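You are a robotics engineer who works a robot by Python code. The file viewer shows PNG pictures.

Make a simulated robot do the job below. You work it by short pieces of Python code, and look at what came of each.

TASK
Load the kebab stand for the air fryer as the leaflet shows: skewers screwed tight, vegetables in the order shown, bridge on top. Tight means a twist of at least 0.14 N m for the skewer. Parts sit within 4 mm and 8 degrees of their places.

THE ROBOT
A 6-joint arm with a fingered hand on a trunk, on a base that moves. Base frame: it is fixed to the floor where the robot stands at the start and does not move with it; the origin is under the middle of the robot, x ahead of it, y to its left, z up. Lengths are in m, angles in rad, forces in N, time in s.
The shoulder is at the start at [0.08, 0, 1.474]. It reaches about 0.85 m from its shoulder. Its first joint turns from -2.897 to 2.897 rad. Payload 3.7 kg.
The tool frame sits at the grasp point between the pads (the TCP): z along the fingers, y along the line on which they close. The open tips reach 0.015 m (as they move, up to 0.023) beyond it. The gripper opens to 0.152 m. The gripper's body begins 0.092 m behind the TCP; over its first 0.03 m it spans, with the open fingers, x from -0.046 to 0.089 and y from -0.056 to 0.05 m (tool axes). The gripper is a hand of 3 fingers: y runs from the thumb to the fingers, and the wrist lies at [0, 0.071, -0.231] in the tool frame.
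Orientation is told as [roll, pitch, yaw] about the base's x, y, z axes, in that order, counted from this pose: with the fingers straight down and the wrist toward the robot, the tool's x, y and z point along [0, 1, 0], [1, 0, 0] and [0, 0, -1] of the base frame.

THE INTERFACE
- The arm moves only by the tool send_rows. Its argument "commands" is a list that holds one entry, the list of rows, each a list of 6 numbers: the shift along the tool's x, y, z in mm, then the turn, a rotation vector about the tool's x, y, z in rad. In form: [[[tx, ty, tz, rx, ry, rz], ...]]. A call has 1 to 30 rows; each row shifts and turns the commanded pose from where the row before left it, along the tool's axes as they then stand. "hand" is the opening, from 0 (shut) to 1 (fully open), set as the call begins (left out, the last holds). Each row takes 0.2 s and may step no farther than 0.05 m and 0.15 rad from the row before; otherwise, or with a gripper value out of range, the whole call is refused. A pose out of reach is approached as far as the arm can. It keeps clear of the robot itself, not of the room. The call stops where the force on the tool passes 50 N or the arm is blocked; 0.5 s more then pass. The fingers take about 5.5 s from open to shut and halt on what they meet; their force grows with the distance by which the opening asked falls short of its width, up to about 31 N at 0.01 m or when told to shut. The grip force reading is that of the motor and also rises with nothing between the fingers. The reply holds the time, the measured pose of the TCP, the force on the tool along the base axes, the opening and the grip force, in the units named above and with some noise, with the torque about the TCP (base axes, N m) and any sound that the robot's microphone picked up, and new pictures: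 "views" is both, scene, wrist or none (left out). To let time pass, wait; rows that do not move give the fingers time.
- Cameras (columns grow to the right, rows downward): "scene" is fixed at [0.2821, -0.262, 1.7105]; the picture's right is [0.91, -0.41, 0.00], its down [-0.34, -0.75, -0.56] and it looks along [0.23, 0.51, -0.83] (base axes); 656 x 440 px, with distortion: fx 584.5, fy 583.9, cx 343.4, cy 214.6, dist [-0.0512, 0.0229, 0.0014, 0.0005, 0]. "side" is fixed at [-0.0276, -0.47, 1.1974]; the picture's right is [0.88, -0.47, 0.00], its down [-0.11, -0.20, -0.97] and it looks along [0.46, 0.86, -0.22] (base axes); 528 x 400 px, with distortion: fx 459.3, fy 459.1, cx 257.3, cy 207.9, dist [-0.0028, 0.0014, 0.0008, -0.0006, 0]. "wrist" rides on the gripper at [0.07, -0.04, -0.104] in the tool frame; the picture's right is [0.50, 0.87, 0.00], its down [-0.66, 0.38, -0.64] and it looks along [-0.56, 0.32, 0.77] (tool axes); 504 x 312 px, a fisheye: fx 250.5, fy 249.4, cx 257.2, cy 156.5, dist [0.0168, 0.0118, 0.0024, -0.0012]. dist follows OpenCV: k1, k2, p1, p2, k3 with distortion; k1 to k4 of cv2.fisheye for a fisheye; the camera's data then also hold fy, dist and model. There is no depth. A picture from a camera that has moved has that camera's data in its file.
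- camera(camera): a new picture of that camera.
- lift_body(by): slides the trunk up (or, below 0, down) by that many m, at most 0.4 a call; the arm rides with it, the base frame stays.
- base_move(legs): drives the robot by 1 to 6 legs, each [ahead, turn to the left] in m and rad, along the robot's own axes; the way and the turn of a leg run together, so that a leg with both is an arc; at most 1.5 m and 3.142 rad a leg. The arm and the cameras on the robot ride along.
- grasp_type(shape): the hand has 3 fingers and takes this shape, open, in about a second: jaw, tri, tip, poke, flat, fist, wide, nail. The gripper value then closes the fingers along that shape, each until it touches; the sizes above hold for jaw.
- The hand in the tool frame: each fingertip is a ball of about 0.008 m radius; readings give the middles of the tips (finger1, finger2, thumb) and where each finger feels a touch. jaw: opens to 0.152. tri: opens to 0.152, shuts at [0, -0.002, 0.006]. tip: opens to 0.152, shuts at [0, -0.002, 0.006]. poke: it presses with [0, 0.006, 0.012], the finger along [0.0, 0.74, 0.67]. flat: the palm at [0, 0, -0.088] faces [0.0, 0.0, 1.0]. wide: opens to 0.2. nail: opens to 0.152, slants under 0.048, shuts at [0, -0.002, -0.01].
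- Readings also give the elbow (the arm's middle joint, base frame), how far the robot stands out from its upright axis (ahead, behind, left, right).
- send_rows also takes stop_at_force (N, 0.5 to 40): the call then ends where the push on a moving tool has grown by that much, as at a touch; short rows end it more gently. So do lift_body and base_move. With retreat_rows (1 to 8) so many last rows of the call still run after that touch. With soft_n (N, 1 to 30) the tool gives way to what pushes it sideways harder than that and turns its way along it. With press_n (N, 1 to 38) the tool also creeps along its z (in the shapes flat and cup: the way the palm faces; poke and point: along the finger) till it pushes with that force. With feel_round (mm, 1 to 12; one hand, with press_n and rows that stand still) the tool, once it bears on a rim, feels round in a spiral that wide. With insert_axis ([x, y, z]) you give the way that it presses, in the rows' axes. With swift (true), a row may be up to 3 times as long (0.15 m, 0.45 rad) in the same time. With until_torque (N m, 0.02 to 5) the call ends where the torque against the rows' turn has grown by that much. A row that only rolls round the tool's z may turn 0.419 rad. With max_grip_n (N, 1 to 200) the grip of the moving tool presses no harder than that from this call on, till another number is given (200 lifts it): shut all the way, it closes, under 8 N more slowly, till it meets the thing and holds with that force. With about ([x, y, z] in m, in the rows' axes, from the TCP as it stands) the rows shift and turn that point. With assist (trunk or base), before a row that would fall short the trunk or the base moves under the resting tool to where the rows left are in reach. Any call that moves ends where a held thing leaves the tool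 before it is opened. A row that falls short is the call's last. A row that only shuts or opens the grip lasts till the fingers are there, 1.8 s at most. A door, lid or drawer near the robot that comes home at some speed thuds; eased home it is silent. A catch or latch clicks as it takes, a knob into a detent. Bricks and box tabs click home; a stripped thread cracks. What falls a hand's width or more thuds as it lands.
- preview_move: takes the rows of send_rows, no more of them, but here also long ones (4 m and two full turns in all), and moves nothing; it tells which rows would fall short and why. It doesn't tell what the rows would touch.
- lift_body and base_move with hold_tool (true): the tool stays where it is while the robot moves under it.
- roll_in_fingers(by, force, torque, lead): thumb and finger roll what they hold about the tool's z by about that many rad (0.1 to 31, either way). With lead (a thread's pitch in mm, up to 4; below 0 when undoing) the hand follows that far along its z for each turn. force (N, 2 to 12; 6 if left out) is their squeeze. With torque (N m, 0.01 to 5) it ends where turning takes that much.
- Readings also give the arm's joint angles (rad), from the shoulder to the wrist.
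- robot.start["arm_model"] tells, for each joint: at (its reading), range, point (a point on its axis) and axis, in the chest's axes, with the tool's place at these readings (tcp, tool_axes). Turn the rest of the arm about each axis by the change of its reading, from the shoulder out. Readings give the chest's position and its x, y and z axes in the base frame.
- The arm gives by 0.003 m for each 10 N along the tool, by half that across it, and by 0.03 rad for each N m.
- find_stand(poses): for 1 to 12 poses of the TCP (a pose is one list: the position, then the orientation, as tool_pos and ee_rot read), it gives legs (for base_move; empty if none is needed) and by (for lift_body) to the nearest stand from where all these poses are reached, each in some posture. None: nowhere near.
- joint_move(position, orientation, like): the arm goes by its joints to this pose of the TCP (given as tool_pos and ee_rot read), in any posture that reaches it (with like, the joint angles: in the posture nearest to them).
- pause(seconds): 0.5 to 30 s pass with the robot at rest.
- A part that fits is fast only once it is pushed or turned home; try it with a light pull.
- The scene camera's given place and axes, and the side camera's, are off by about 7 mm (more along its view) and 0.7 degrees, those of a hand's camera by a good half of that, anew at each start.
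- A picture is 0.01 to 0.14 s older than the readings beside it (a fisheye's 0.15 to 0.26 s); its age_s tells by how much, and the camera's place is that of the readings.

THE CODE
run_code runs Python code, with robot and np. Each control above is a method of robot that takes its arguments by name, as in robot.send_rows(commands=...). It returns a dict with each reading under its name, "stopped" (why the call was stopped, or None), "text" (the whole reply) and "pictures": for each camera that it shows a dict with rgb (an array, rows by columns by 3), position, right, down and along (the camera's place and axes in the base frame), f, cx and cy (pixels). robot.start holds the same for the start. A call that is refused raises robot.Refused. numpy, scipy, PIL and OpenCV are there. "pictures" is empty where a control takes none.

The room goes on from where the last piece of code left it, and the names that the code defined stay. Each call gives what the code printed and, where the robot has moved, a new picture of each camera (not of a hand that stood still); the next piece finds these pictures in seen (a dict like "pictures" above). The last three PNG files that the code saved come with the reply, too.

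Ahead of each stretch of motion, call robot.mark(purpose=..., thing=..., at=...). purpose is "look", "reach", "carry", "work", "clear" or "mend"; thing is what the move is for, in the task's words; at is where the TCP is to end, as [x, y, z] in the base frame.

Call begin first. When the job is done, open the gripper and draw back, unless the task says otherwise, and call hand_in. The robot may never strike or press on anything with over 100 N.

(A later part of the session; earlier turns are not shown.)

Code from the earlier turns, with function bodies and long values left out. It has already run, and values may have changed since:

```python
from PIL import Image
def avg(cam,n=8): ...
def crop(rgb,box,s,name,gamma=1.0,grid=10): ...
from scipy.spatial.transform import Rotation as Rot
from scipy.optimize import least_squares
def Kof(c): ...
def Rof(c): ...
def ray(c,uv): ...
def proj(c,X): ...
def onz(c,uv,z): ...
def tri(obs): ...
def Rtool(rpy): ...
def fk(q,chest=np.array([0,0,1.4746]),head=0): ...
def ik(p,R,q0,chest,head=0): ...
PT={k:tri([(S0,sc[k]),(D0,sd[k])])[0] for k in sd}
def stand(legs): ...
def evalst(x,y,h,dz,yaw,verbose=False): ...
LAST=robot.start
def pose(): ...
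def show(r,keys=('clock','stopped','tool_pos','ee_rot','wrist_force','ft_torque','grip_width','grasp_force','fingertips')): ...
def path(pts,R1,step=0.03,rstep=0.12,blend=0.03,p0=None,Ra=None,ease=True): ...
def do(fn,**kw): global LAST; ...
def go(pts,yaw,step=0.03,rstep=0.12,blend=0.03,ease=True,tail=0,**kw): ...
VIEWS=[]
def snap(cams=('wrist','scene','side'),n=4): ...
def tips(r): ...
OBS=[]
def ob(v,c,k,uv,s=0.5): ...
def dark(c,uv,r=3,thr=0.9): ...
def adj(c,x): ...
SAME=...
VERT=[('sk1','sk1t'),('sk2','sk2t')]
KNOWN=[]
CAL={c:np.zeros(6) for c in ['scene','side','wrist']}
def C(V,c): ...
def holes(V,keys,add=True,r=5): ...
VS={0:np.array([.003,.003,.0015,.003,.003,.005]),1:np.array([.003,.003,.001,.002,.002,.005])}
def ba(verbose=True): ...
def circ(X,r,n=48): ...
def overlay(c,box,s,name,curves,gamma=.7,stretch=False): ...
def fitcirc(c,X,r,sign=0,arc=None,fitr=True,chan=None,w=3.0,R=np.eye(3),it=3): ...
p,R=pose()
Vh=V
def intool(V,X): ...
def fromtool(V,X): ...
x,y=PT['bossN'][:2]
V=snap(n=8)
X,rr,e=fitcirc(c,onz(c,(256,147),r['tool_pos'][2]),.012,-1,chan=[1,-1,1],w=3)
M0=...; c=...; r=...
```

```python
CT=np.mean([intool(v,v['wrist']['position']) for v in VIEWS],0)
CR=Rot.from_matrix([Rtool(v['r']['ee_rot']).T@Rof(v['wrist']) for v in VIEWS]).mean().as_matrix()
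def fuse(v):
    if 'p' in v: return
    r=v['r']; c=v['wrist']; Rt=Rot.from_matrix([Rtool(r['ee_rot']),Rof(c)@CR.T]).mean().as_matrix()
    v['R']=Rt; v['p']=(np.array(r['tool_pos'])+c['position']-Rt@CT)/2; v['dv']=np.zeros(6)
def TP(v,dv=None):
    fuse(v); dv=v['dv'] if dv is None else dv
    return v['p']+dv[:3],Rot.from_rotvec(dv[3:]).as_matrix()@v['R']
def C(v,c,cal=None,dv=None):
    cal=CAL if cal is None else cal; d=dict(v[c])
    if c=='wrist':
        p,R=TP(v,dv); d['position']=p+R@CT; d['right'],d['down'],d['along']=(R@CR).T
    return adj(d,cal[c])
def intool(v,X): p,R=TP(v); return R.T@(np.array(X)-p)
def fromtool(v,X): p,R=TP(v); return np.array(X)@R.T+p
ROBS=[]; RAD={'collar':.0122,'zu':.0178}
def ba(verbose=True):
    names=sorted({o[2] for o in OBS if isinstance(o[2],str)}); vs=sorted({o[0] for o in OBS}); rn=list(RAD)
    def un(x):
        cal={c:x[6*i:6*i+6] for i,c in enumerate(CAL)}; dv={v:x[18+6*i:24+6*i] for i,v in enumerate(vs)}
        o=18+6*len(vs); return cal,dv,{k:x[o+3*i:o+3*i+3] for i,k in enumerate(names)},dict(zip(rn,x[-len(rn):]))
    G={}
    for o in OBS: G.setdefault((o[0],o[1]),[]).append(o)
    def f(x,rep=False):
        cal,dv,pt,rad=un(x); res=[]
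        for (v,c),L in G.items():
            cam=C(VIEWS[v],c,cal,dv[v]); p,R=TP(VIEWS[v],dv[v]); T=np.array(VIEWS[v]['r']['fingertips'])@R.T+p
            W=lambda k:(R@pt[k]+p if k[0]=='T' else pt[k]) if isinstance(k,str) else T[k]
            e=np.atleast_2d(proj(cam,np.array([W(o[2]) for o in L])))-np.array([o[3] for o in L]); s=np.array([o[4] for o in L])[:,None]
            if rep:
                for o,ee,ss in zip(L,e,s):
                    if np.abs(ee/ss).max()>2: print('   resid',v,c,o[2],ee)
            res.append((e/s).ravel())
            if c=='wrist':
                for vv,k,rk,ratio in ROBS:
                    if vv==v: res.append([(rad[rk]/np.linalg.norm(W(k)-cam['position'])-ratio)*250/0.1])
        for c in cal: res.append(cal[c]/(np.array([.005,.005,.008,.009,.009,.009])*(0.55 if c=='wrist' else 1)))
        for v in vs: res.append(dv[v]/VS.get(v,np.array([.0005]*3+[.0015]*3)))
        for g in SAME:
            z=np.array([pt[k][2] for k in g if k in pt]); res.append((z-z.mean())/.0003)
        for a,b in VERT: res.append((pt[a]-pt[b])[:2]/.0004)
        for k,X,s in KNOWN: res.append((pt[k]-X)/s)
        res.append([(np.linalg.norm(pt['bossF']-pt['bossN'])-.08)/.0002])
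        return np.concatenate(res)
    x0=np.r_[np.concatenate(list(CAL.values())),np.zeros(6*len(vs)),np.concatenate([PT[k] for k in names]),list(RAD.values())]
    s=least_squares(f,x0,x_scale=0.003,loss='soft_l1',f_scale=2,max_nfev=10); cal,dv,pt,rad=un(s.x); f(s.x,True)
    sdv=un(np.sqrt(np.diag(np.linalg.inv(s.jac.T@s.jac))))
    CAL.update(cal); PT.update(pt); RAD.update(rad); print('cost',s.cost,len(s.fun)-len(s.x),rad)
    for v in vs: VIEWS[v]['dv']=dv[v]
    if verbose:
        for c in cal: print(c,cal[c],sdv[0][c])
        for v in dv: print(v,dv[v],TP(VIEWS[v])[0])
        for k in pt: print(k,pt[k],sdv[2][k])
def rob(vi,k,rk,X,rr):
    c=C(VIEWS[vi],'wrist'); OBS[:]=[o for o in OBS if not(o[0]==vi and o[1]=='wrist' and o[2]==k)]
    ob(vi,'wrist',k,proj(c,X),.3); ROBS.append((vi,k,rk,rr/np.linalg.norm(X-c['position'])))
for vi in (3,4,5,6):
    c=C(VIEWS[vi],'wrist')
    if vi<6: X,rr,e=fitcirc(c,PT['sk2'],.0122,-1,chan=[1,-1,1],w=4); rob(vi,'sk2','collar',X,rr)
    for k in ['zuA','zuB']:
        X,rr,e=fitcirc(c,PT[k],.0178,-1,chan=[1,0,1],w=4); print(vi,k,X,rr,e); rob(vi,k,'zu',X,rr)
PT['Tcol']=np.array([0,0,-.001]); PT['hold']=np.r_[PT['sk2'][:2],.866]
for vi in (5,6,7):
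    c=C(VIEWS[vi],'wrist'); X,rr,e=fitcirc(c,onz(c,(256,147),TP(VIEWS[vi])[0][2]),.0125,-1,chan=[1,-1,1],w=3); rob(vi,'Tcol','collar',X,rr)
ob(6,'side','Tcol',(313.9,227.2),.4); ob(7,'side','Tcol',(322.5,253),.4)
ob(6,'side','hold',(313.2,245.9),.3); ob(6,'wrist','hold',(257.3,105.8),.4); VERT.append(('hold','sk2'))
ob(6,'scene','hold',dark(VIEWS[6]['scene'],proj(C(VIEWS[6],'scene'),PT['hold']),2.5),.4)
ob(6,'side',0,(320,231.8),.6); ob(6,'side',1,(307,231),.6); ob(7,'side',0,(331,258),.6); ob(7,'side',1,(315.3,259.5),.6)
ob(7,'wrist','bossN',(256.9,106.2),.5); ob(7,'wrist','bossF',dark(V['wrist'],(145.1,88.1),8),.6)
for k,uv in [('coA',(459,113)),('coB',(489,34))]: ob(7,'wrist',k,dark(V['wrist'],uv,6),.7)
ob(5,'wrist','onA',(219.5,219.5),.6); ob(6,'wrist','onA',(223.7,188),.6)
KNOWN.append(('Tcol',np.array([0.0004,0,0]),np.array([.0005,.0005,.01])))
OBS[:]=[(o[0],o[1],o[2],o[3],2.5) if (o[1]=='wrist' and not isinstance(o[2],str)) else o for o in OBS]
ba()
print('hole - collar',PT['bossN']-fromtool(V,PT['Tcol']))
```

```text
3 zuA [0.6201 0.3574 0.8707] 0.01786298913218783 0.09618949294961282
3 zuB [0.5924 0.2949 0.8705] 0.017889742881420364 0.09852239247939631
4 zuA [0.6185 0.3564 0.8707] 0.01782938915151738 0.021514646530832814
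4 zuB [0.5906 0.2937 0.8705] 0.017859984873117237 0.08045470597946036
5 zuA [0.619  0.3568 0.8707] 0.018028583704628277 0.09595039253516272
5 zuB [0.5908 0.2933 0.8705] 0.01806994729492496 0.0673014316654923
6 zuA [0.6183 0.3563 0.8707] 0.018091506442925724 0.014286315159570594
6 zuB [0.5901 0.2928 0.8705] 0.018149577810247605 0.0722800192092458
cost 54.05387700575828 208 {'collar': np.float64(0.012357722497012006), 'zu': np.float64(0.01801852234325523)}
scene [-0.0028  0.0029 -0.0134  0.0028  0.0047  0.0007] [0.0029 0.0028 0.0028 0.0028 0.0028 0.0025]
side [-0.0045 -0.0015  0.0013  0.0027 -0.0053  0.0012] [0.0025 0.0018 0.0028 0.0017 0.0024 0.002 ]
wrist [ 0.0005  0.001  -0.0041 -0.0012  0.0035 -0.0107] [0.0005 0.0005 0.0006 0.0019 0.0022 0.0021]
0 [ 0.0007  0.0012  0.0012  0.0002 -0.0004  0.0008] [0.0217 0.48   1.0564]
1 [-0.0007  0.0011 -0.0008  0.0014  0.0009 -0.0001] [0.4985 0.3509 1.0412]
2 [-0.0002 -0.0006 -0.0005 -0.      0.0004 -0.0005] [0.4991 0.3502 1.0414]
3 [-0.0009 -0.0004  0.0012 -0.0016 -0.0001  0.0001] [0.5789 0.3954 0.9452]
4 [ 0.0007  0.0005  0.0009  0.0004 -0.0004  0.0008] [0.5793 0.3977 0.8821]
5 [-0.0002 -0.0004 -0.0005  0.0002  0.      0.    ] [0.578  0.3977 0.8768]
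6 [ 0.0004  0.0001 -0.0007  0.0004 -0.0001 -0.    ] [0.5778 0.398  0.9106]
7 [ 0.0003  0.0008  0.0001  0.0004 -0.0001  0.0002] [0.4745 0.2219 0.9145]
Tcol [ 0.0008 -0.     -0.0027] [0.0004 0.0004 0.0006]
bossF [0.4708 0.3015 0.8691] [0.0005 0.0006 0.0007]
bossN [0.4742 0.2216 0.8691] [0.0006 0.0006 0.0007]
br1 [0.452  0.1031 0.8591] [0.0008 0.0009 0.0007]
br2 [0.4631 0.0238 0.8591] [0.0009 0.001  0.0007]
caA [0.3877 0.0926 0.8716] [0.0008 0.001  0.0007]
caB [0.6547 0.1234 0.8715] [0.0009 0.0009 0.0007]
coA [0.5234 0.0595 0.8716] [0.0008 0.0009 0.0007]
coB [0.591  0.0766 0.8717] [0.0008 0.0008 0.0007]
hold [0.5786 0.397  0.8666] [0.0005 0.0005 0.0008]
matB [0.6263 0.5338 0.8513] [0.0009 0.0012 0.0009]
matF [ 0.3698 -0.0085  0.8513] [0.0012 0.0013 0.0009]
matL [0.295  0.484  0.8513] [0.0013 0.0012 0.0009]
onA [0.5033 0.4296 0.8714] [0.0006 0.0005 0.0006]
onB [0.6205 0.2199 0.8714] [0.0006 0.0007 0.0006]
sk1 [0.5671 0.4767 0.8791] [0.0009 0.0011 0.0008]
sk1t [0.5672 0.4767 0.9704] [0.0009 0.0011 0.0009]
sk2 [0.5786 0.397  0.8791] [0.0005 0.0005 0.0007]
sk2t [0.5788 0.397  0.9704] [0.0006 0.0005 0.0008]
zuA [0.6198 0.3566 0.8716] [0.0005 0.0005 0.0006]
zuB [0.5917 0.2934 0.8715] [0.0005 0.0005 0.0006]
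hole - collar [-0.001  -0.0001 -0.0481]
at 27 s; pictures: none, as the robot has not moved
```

```python
def rel(d,**kw):
    p,R=pose(); return go([p+np.array(d)],None,**kw)
r=rel([-0.0011,0.0003,-0.0225],step=0.008,stop_at_force=3)
V=snap(n=8); c=C(V,'wrist')
holes(V,['bossF'],add=False,r=9)
print('hole - collar',PT['bossN']-fromtool(V,PT['Tcol']))
overlay(c,(100,60,330,190),6,'a.png',[circ(PT['bossN'],.0105),circ(PT['bossF'],.0105)],.5)
overlay(C(V,'side'),(295,245,345,290),20,'b.png',[[PT['bossN']+[0,0,z] for z in np.arange(0,.06,.005)]],.7,True)
overlay(C(V,'scene'),(305,205,355,255),18,'c.png',[[PT['bossN']+[0,0,z] for z in np.arange(0,.06,.005)]],.7,True)
```

```text
clock=29.2; stopped=None; tool_pos=[0.4729, 0.2226, 0.891]; ee_rot=[-0.001, 0.0, -1.845]; wrist_force=[0.8, -0.5, -0.6]; ft_torque=[0.01, -0.02, -0.02]; grip_width=0.0202; grasp_force=8.9; fingertips=[[0.016, 0.0088, 0.0062], [-0.0146, 0.0088, 0.0062], [-0.0001, -0.0183, 0.0056]]
    ['touch: [[0.0124, 0.0053, 0.0056], [-0.0107, 0.0054, 0.006], [-0.0003, -0.0115, 0.0063]]', "joints allow a turn about the tool's z of: [0.698, -0.524]"]
bossF [132.3721 102.1144] [-0.4867  1.0785] [-0.8527  0.3571  0.    ]
hole - collar [ 0.0005 -0.0013 -0.0248]
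at 29 s; pictures: scene, wrist, side, a.png, b.png, c.png
```

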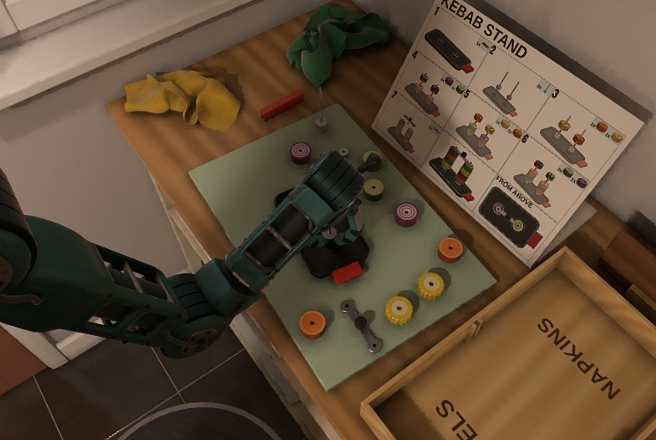

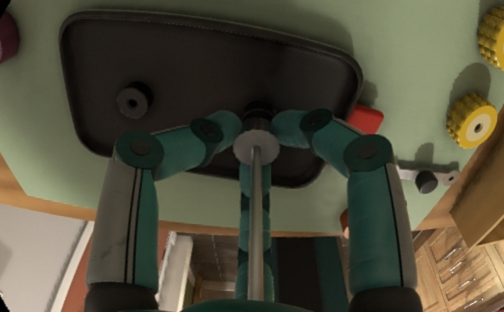

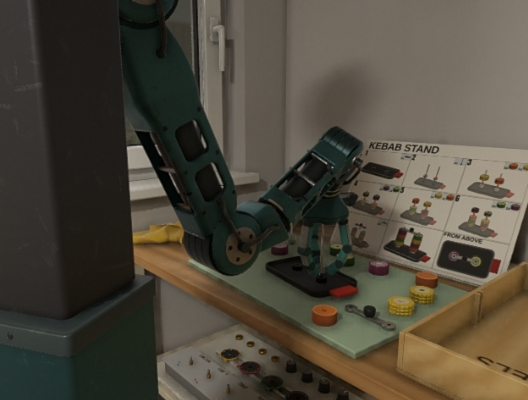

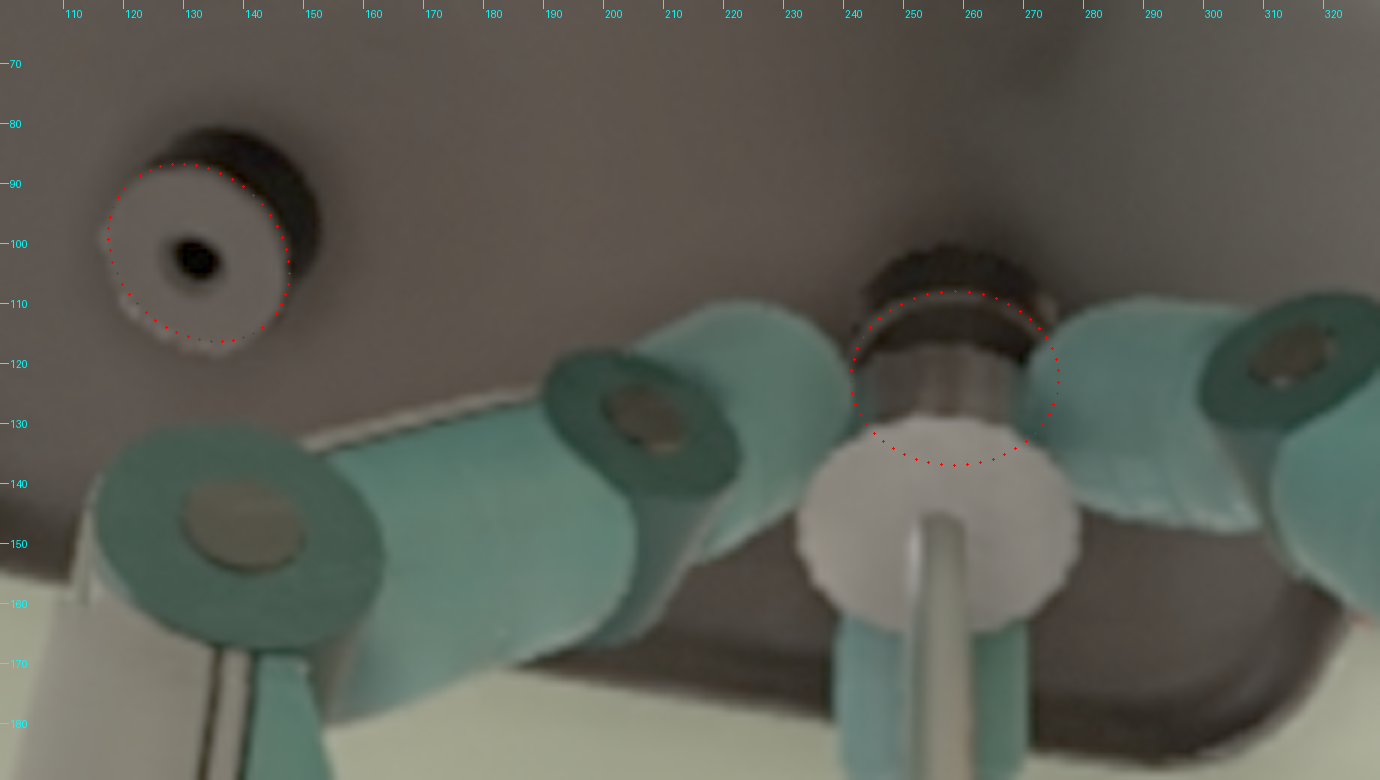

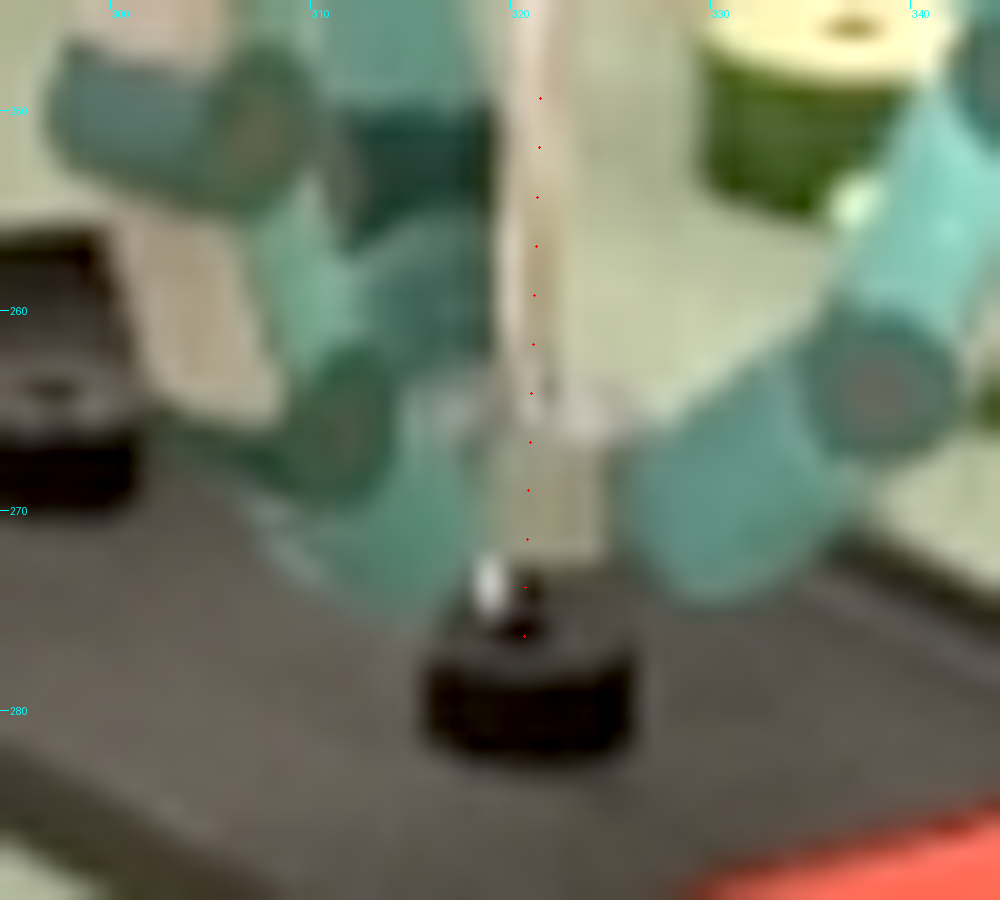

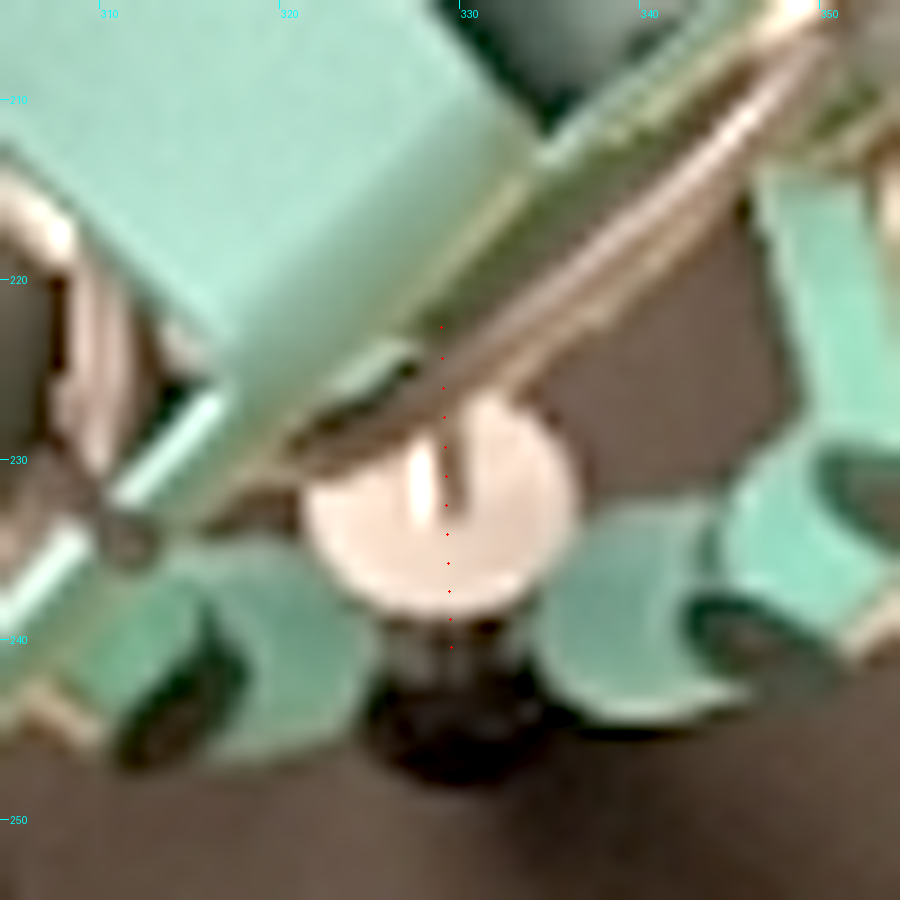

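```python
p,R=pose()
r=go([p+[0.0002,-0.0006,-0.002],p+[0.0002,-0.0006,-0.012]],None,step=0.001,ease=False,stop_at_force=3,blend=0.001)
V=snap(n=8); c=C(V,'wrist')
def collar(V):
    c=C(V,'wrist'); p,R=TP(V); X,rr,e=fitcirc(c,fromtool(V,PT['Tcol']),RAD['collar'],1*-1,chan=[1,-.6,1],w=6,it=4)
    Y=c['position']+(X-c['position'])*RAD['collar']/rr
    print('collar px',proj(c,X),'r',round(rr,5),'e',round(e,2),'by size',Y,'in tool',intool(V,Y)); return Y
collar(V)
print('hole - collar',PT['bossN']-fromtool(V,PT['Tcol']))
overlay(c,(100,60,330,312),5,'a.png',[circ(PT['bossN'],.0105),circ(PT['bossF'],.0105)],.5)
overlay(C(V,'side'),(295,225,345,290),16,'b.png',[[PT['bossN']+[0,0,z] for z in np.arange(0,.1,.005)]],.7,True)
```

```text
clock=31.8; stopped=stopped in row 10: the force on the tool changed by as much as was asked; the commanded pose now lies on the row's line, as far along as the tool got; tool_pos=[0.4745, 0.2219, 0.8853]; ee_rot=[0.001, 0.001, -1.845]; wrist_force=[-0.8, -0.1, 0.6]; ft_torque=[0.0, -0.03, -0.04]; grip_width=0.0206; grasp_force=9.3; fingertips=[[0.016, 0.0088, 0.0062], [-0.0146, 0.0088, 0.0062], [-0.0001, -0.0183, 0.0056]]
    ['touch: [[0.0115, 0.006, 0.0057], [-0.0098, 0.0061, 0.0062], [0.0002, -0.0129, 0.0057]]', "joints allow a turn about the tool's z of: [0.698, -0.524]", "stopped in row 10: the force on the tool changed by as much as was asked; the commanded pose now lies on the row's line, as far along as the tool got"]
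collar px [255.7216 149.1635] r 0.01233 e 0.19 by size [0.4741 0.2221 0.8875] in tool [ 0.0001  0.0001 -0.0025]
hole - collar [-0.0006 -0.0005 -0.0186]
at 32 s; pictures: scene, wrist, side, a.png, b.png
```

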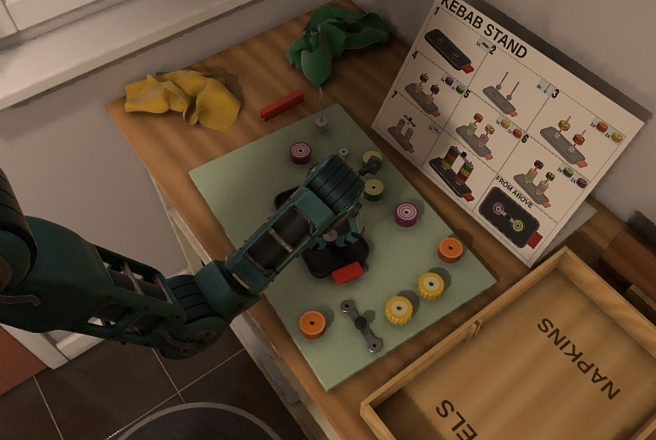

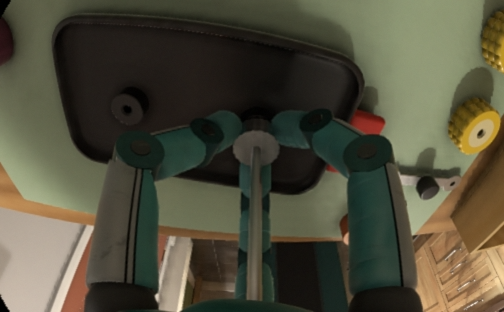

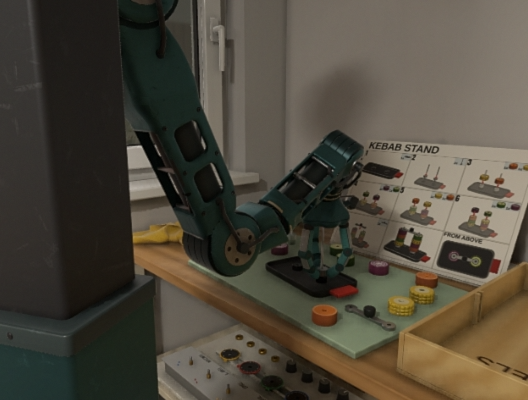

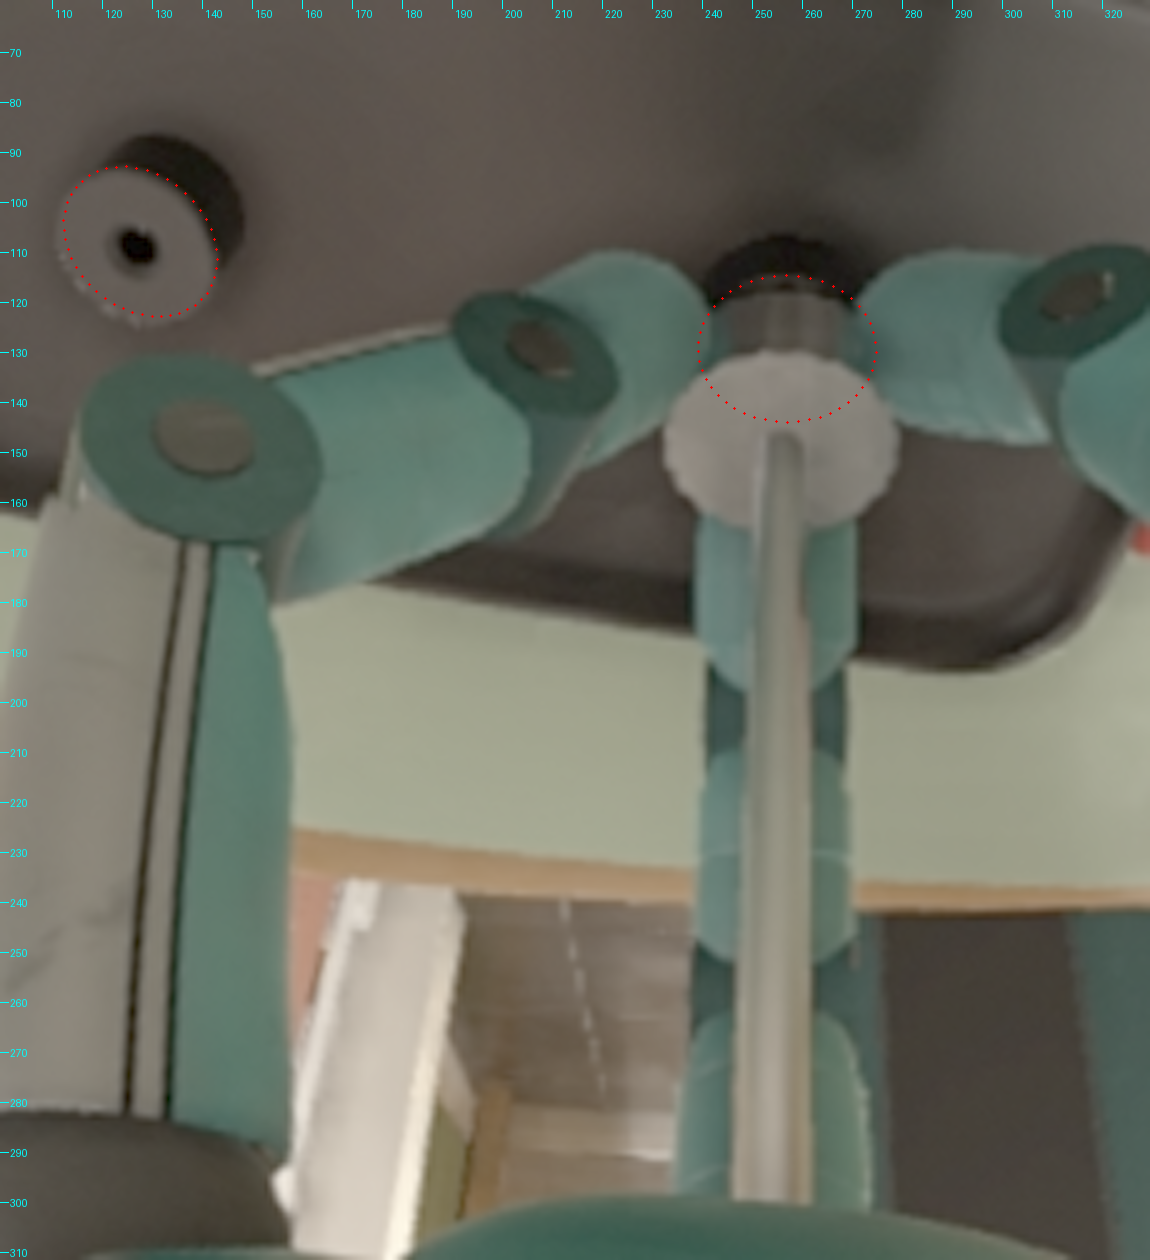

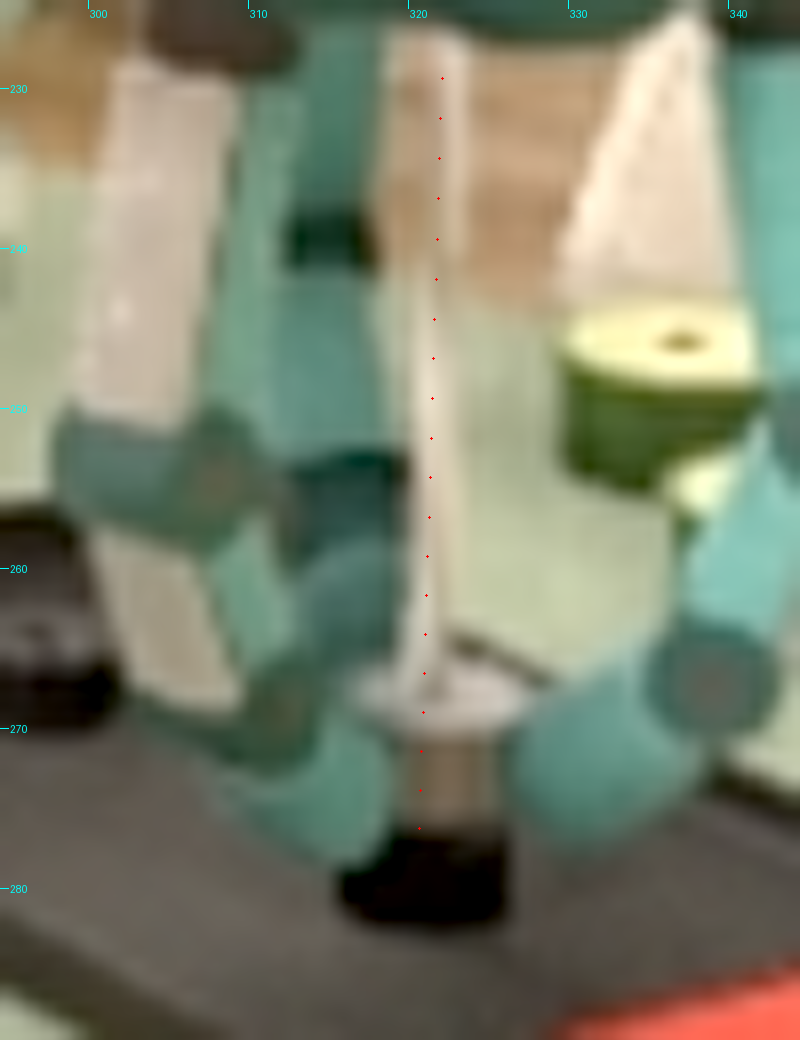

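```python
robot.mark(purpose='work',thing='first skewer',at=[0.4742,0.2216,0.880])
r=do(robot.roll_in_fingers,by=6.28,force=6,torque=0.18,lead=1.25)
V=snap(n=8); c=C(V,'wrist'); collar(V)
overlay(c,(100,60,330,312),5,'a.png',[circ(PT['bossN'],.0105),circ(PT['bossF'],.0105)],.5)
overlay(C(V,'side'),(295,225,345,290),16,'b.png',[[PT['bossN']+[0,0,z] for z in np.arange(0,.1,.005)]],.7,True)
```

```text
clock=90.2; stopped=None; tool_pos=[0.4737, 0.2213, 0.8838]; ee_rot=[-0.011, 0.006, -2.198]; wrist_force=[-1.0, -0.4, 0.2]; ft_torque=[-0.03, 0.02, 0.01]; grip_width=0.0283; grasp_force=0.1; fingertips=[[0.0202, 0.0119, 0.0062], [-0.0192, 0.0108, 0.0063], [-0.0004, -0.0231, 0.0054]]
    ['mean force: [1.0, 0.1, 0.54]', 'fingers rolled: 5.585', 'strokes: 11']
collar px [255.447 149.227] r 0.01245 e 0.15 by size [0.4746 0.2215 0.8872] in tool [ 0.0006 -0.0003 -0.0035]
at 90 s; pictures: scene, wrist, side, a.png, b.png
```

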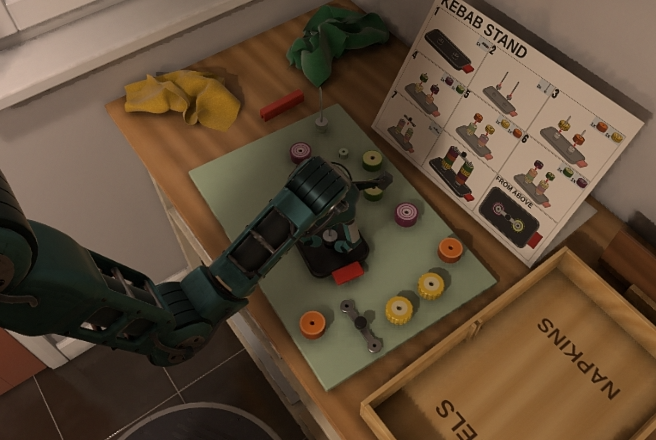

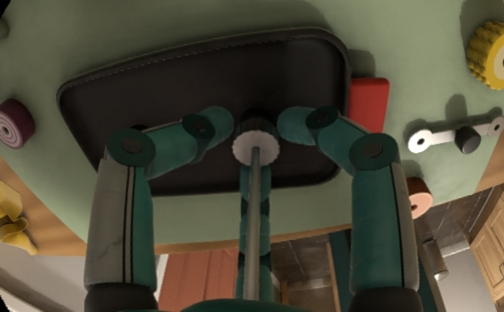

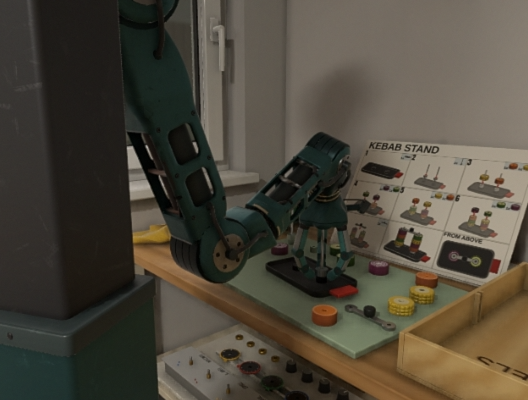

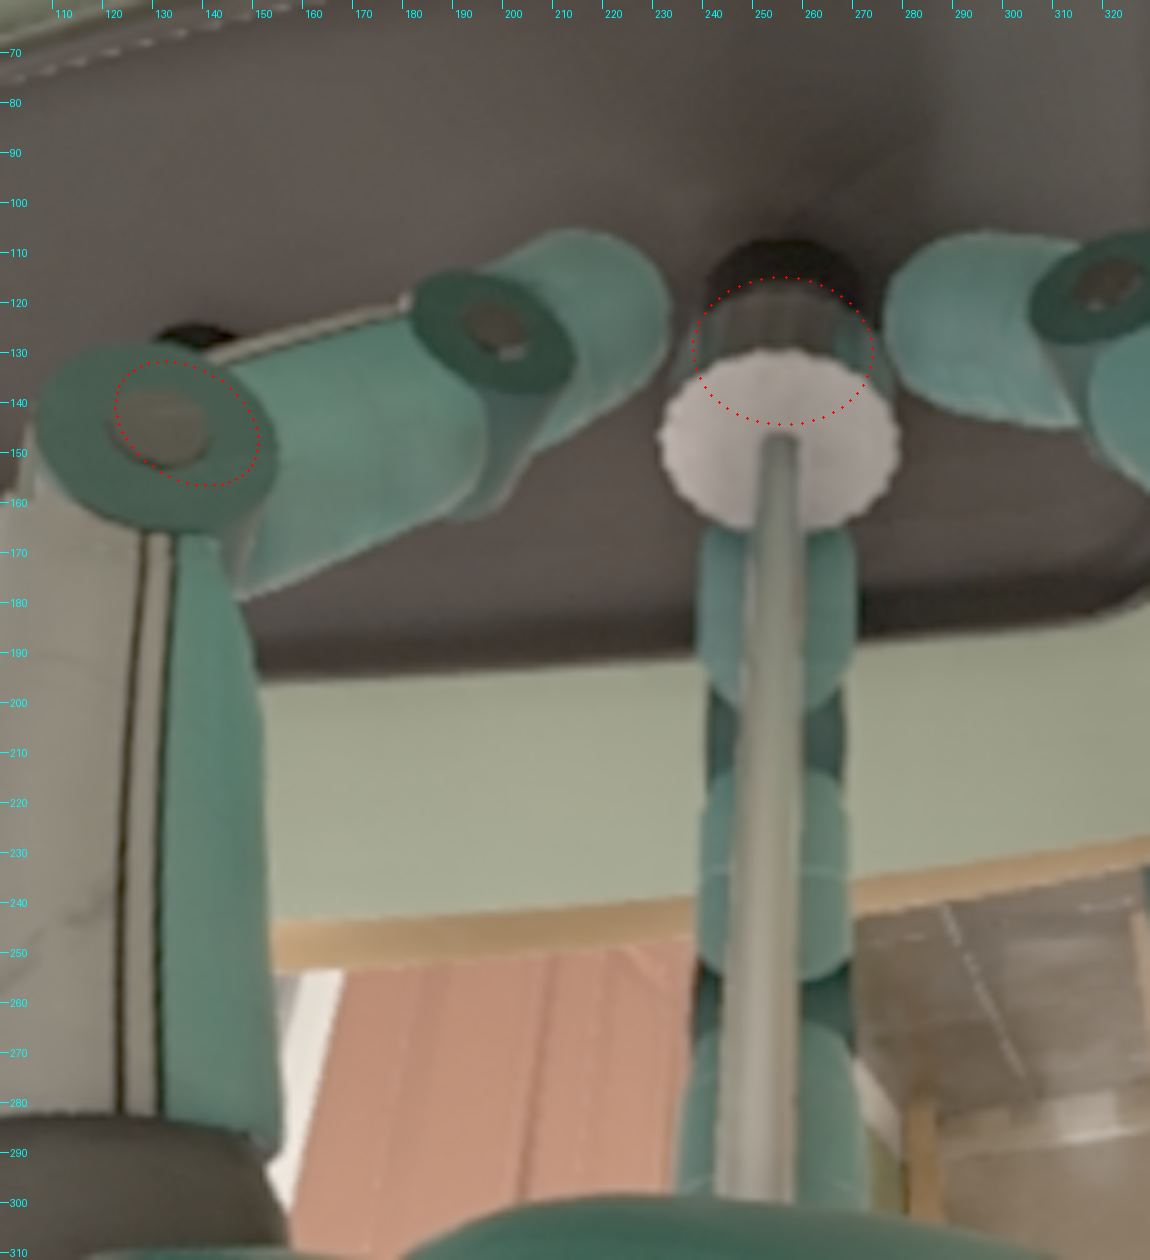

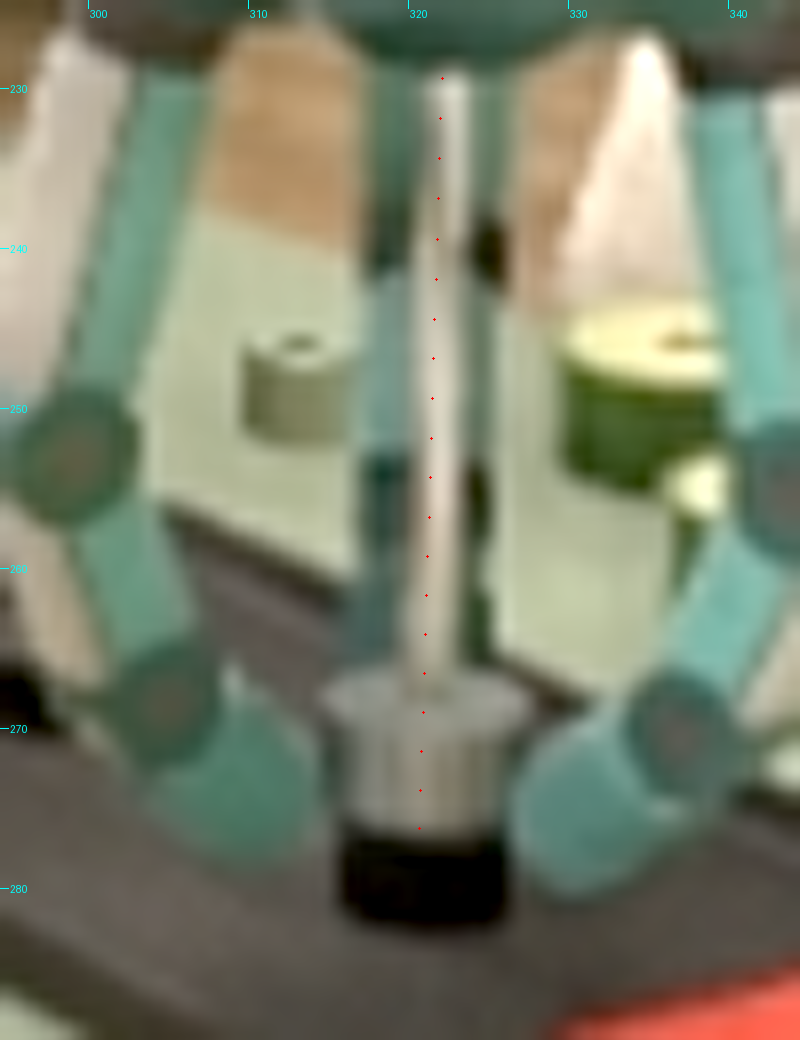

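```python
print(r['text'])
ims=[overlay(C(v,'side'),(308,258,334,286),20,None,[[PT['bossN']+[0,0,z] for z in np.arange(0,.03,.004)]],.7,True) for v in (VIEWS[0],VIEWS[-2],VIEWS[-1])]
ims2=[overlay(C(v,'scene'),(316,222,342,250),20,None,[[PT['bossN']+[0,0,z] for z in np.arange(0,.03,.004)]],.7,True) for v in (VIEWS[0],VIEWS[-2],VIEWS[-1])]
Image.fromarray(np.vstack([np.hstack([np.array(i) for i in ims]),np.hstack([np.array(i) for i in ims2])])).save('a.png')
def colz(v,k='bossN',z0=.017):
    c=C(v,'scene'); X,rr,e=fitcirc(c,PT[k]+[0,0,z0],.0122,-1,w=2,arc=[(150,20)],fitr=False)
    d=ray(c,proj(c,X)); t=np.linalg.lstsq(d[:2,None],(PT[k]-c['position'])[:2],rcond=None)[0][0]
    return (c['position']+t*d-PT[k])*1000,e
for v in VIEWS[-2:]: print(colz(v))
```

```text
clock: 90.2
tool_pos: [0.4737, 0.2213, 0.8838]
ee_rot: [-0.011, 0.006, -2.198]
wrist_force: [-1.0, -0.4, 0.2]
mean force: [1.0, 0.1, 0.54]
ft_torque: [-0.03, 0.02, 0.01]
grip_width: 0.0283
grasp_force: 0.1
shape: tip
fingertips: [[0.0202, 0.0119, 0.0062], [-0.0192, 0.0108, 0.0063], [-0.0004, -0.0231, 0.0054]]
joint angles: [0.541, 0.227, 0.0, 1.904, 0.452, -1.569, 2.552]
elbow: [0.2004, 0.109, 1.0043]
trunk travel left (down, up): [-0.689, 0.151]
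robot x, y, heading: [0.0295, 0.031, 0.758]
stands out: [0.526, 0.268, 0.304, 0.304]
chest position: [0.0342, 0.0306, 1.3296]
chest axes: [[0.7269, 0.6867, 0.0], [-0.6867, 0.7269, 0.0001], [0.0001, -0.0001, 1.0]]
fingers rolled: 5.585
strokes: 11
(array([ 0.4048, -0.1641, 18.5776]), np.float64(0.08715337778525162))
(array([ 0.3714, -0.1505, 17.3302]), np.float64(0.10292480942878408))
at 90 s; pictures: a.png
```

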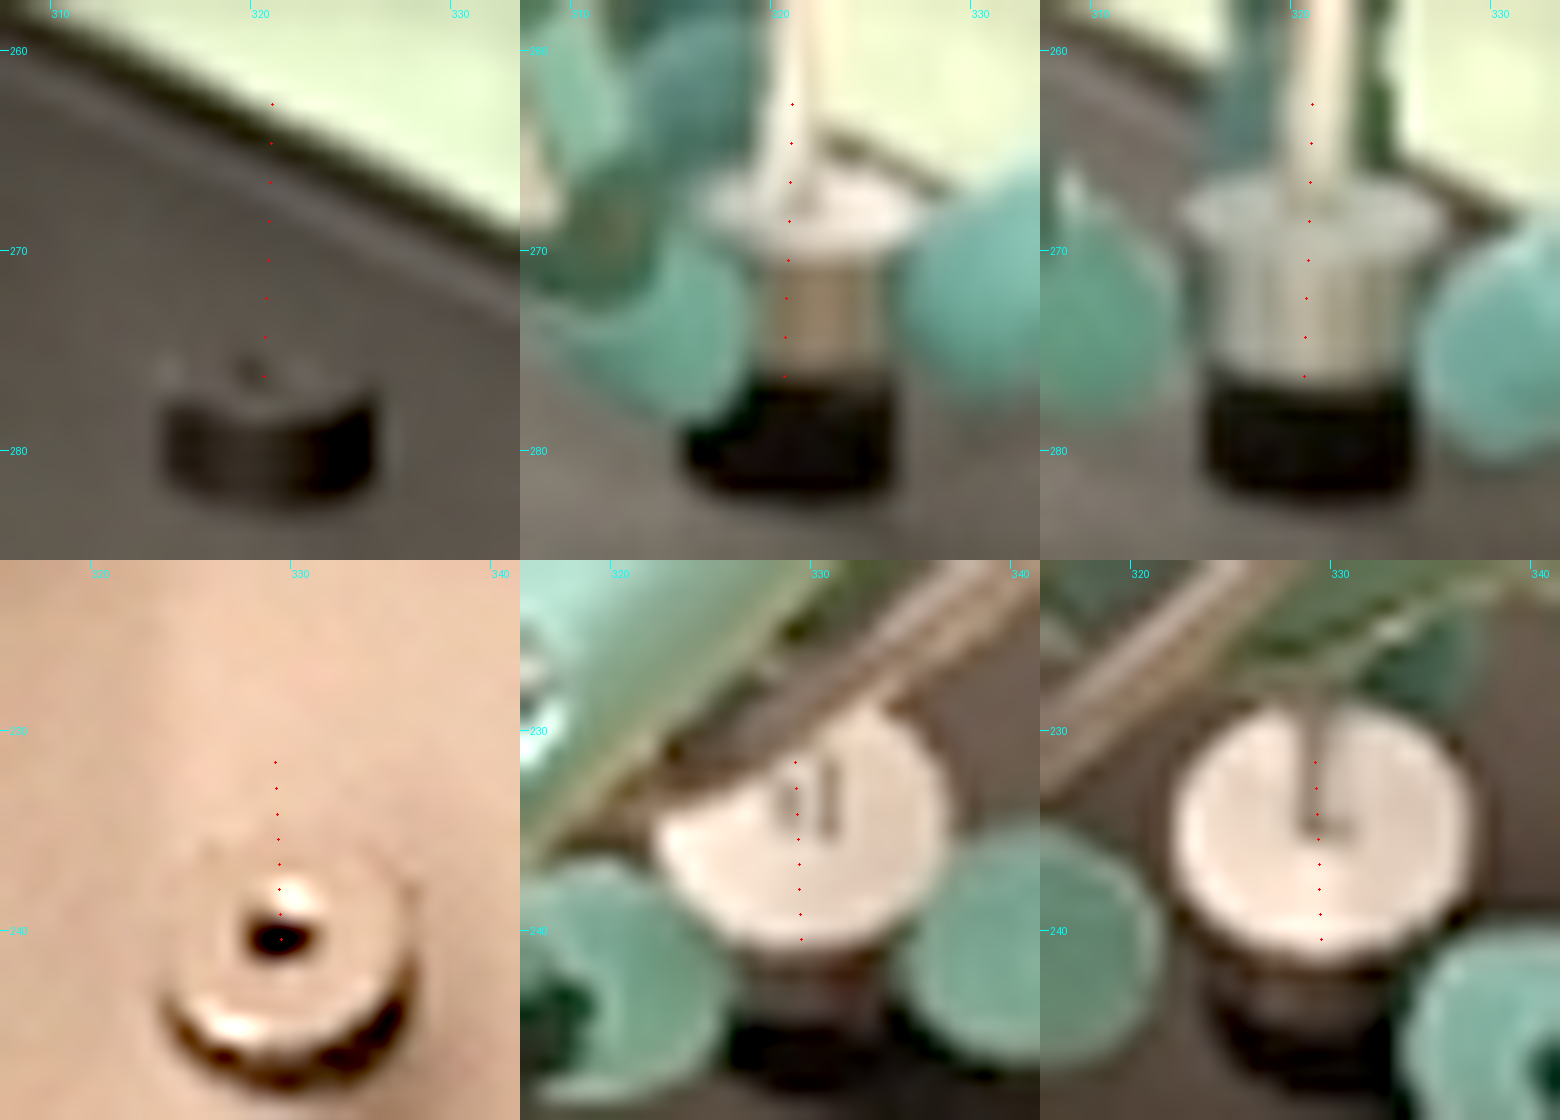

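```python
for s in (1,-1):
    print(robot.preview_move(commands=[[[0,0,0,0,0,s*0.1]]*(6 if s>0 else 18)])['text'])
for k in ['bossN','bossF']:
  for dz in [0,.03,.06,.1]:
    ch=np.array(r['chest position'])+[0,0,dz]; ok=[]
    for ys in (np.arange(-2.2,-3,-.05),np.arange(-2.2,0.8,.05)):
        q=r['joint angles']
        for yw in ys:
            q,e=ik(PT[k]+[0,0,.013],Rtool([0,0,yw]),q,ch,.757)
            if e>1e-4: break
            good=yw
        ok.append(round(good,2))
    print(k,dz,ok)
```

```text
would fall short: row 6 (row 6: joint 6 at its end (1 is at the shoulder); short by 0.001 m and 0.105 rad; no clear posture reaches the last pose from here; it does with the base 0.1 m ahead and 0.0 to the left; it does with the tool turned by [-0.227, -0.471, 0.0] rad about the base axes; with assist the robot looks for a place from which the rows are in reach)
fingertips at the last pose, as now bent (base frame): [[0.47, 0.198, 0.877], [0.458, 0.235, 0.878], [0.496, 0.229, 0.877]]
would fall short: row 10, 11, 12, 13, 14, 15, 16, 17, 18 (row 10: joint 5 at its end (1 is at the shoulder); short by 0.001 m and 0.07 rad; the last pose is in reach with the trunk moved by 0.15 m; with assist the robot looks for a place from which the rows are in reach)
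fingertips at the last pose, as now bent (base frame): [[0.493, 0.235, 0.878], [0.477, 0.2, 0.877], [0.453, 0.23, 0.878]]
bossN 0 [np.float64(-2.65), np.float64(-1.3)]
bossN 0.03 [np.float64(-2.65), np.float64(-1.15)]
bossN 0.06 [np.float64(-2.65), np.float64(-1.0)]
bossN 0.1 [np.float64(-2.65), np.float64(-0.7)]
bossF 0 [np.float64(-2.45), np.float64(-1.0)]
bossF 0.03 [np.float64(-2.45), np.float64(-0.85)]
bossF 0.06 [np.float64(-2.5), np.float64(-0.7)]
bossF 0.1 [np.float64(-2.5), np.float64(-0.2)]
at 90 s; pictures: scene, wrist, side
```

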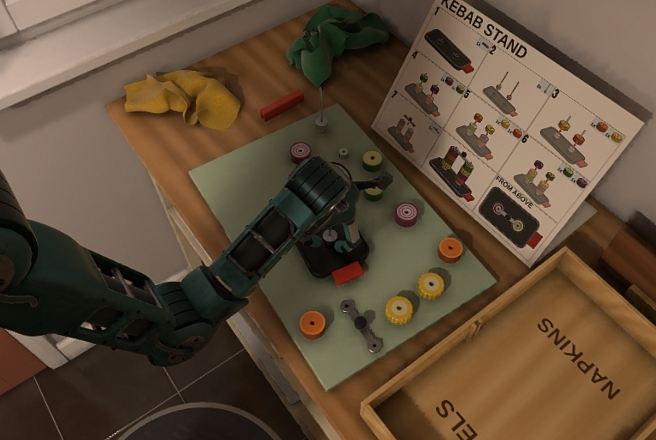

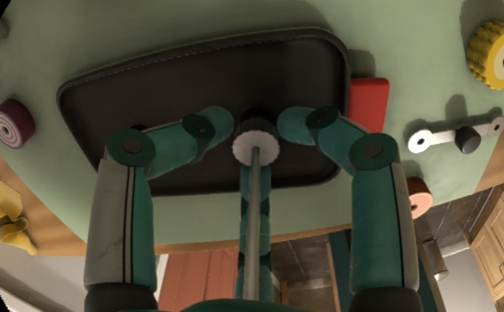

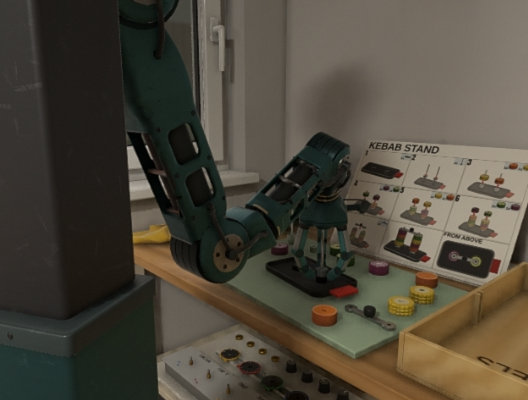

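```python
def q(fn,**kw):
    global LAST
    LAST=fn(**kw); return LAST
def brief(tag,r):
    ex=[l for l in r['text'].split('\n') if l.split(':')[0] not in robot.start.keys() and not l.startswith(('touch','joints allow','stopped'))]
    print(tag,r['clock'],r['tool_pos'],r['ee_rot'],'F',r['wrist_force'],'T',r['ft_torque'],'w',r['grip_width'],r['grasp_force'],r['stopped'] or '',ex or '')
Z=[0.]*6
def stroke(y0,y1,lead=0.9,tq=0.12,grip=8,rs=0.2,verbose=False,corr=(0,0,0)):
    yaw=LAST['ee_rot'][2]; a=y0-yaw; n=max(1,int(np.ceil(abs(a)/0.31)))
    rows=[[0,0,0,0,0,-a/n] for _ in range(n)]; rows[0][:3]=[float(v) for v in pose()[1].T@np.array(corr)]
    r=q(robot.send_rows,commands=[rows])
    if verbose or r['stopped']: brief('back',r)
    if r['stopped']: return r
    r=q(robot.send_rows,commands=[[Z]],hand=0,max_grip_n=grip)
    if verbose or r['stopped']: brief('shut',r)
    a=y0-y1; n=int(np.ceil(a/rs-1e-6))
    r=q(robot.send_rows,commands=[[[0,0,lead*a/n/6.283,0,0,a/n]]*n],until_torque=tq); brief('turn',r)
    if r['stopped']: return r
    r=q(robot.send_rows,commands=[[Z]],hand=0.2)
    if verbose or r['stopped']: brief('open',r)
    return r
for i in range(3):
    r=stroke(-1.4,-2.6,verbose=True)
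    if r['stopped']: break
V=snap(n=8); c=C(V,'wrist'); collar(V); print(colz(V))
overlay(c,(130,60,380,312),4,'a.png',[circ(PT['bossN'],.0105),circ(PT['bossF'],.0105)],.5)
overlay(C(V,'side'),(285,225,345,290),16,'b.png',[[PT['bossN']+[0,0,z] for z in np.arange(0,.1,.004)],[PT['bossF']]],.7,True)
```

```text
back 91.3 [0.4742, 0.2214, 0.8838] [-0.001, 0.02, -1.398] F [-0.3, -0.3, 0.2] T [0.01, 0.03, -0.01] w 0.029 0.1  
shut 92.2 [0.4742, 0.2216, 0.8838] [-0.002, 0.02, -1.402] F [0.3, 0.4, 0.0] T [0.03, 0.02, 0.0] w 0.0194 5.5  ['mean force: [-0.2, 0.59, 0.46]']
turn 93.9 [0.4746, 0.2213, 0.8838] [-0.016, 0.004, -2.6] F [0.4, 2.2, -0.4] T [0.02, -0.05, 0.01] w 0.0192 7.4  
open 95.1 [0.4745, 0.2209, 0.8842] [-0.015, 0.002, -2.599] F [1.2, -0.1, -0.3] T [0.03, -0.02, 0.01] w 0.0296 0.1  ['mean force: [0.06, 0.84, -0.48]']
back 96.4 [0.4733, 0.2215, 0.8833] [-0.004, 0.017, -1.398] F [-0.5, -0.2, 0.1] T [0.01, 0.02, -0.01] w 0.0302 0.0  
shut 97.4 [0.4736, 0.2217, 0.8829] [-0.003, 0.018, -1.404] F [-0.4, 0.8, 0.2] T [-0.03, 0.0, 0.02] w 0.0225 7.8  ['mean force: [0.16, -0.1, 0.58]']
turn 99.0 [0.4752, 0.2202, 0.8821] [-0.015, 0.003, -2.599] F [1.5, 1.1, -0.1] T [0.02, -0.08, 0.02] w 0.0222 8.7  
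open 100.3 [0.4752, 0.2205, 0.8841] [-0.014, 0.005, -2.596] F [-0.3, 0.2, 0.4] T [0.0, -0.02, 0.03] w 0.0297 0.0  ['mean force: [0.3, 0.86, -0.89]']
back 101.6 [0.4754, 0.2222, 0.8837] [-0.004, 0.017, -1.402] F [-0.5, -0.1, -0.2] T [0.03, -0.01, -0.01] w 0.0306 0.2  
shut 102.6 [0.4757, 0.2217, 0.8835] [-0.004, 0.017, -1.406] F [-0.4, -0.4, -1.4] T [0.0, 0.01, 0.0] w 0.0224 5.1  ['mean force: [-0.06, -0.23, 0.53]']
turn 104.8 [0.4757, 0.222, 0.8836] [-0.014, -0.002, -2.604] F [2.2, 1.4, -0.4] T [0.04, -0.06, 0.03] w 0.0224 5.4  
open 106.6 [0.4741, 0.2214, 0.8839] [-0.014, -0.004, -2.604] F [0.1, -1.1, -0.9] T [-0.03, -0.02, 0.03] w 0.0306 0.0  ['mean force: [0.34, 0.14, -0.54]']
collar px [253.8102 147.1668] r 0.01224 e 0.12 by size [0.4747 0.2223 0.8854] in tool [ 0.0002 -0.0011 -0.0017]
(array([-0.1211,  0.0489, 16.8265]), np.float64(0.20005941980871447))
at 107 s; pictures: scene, wrist, side, a.png, b.png
```

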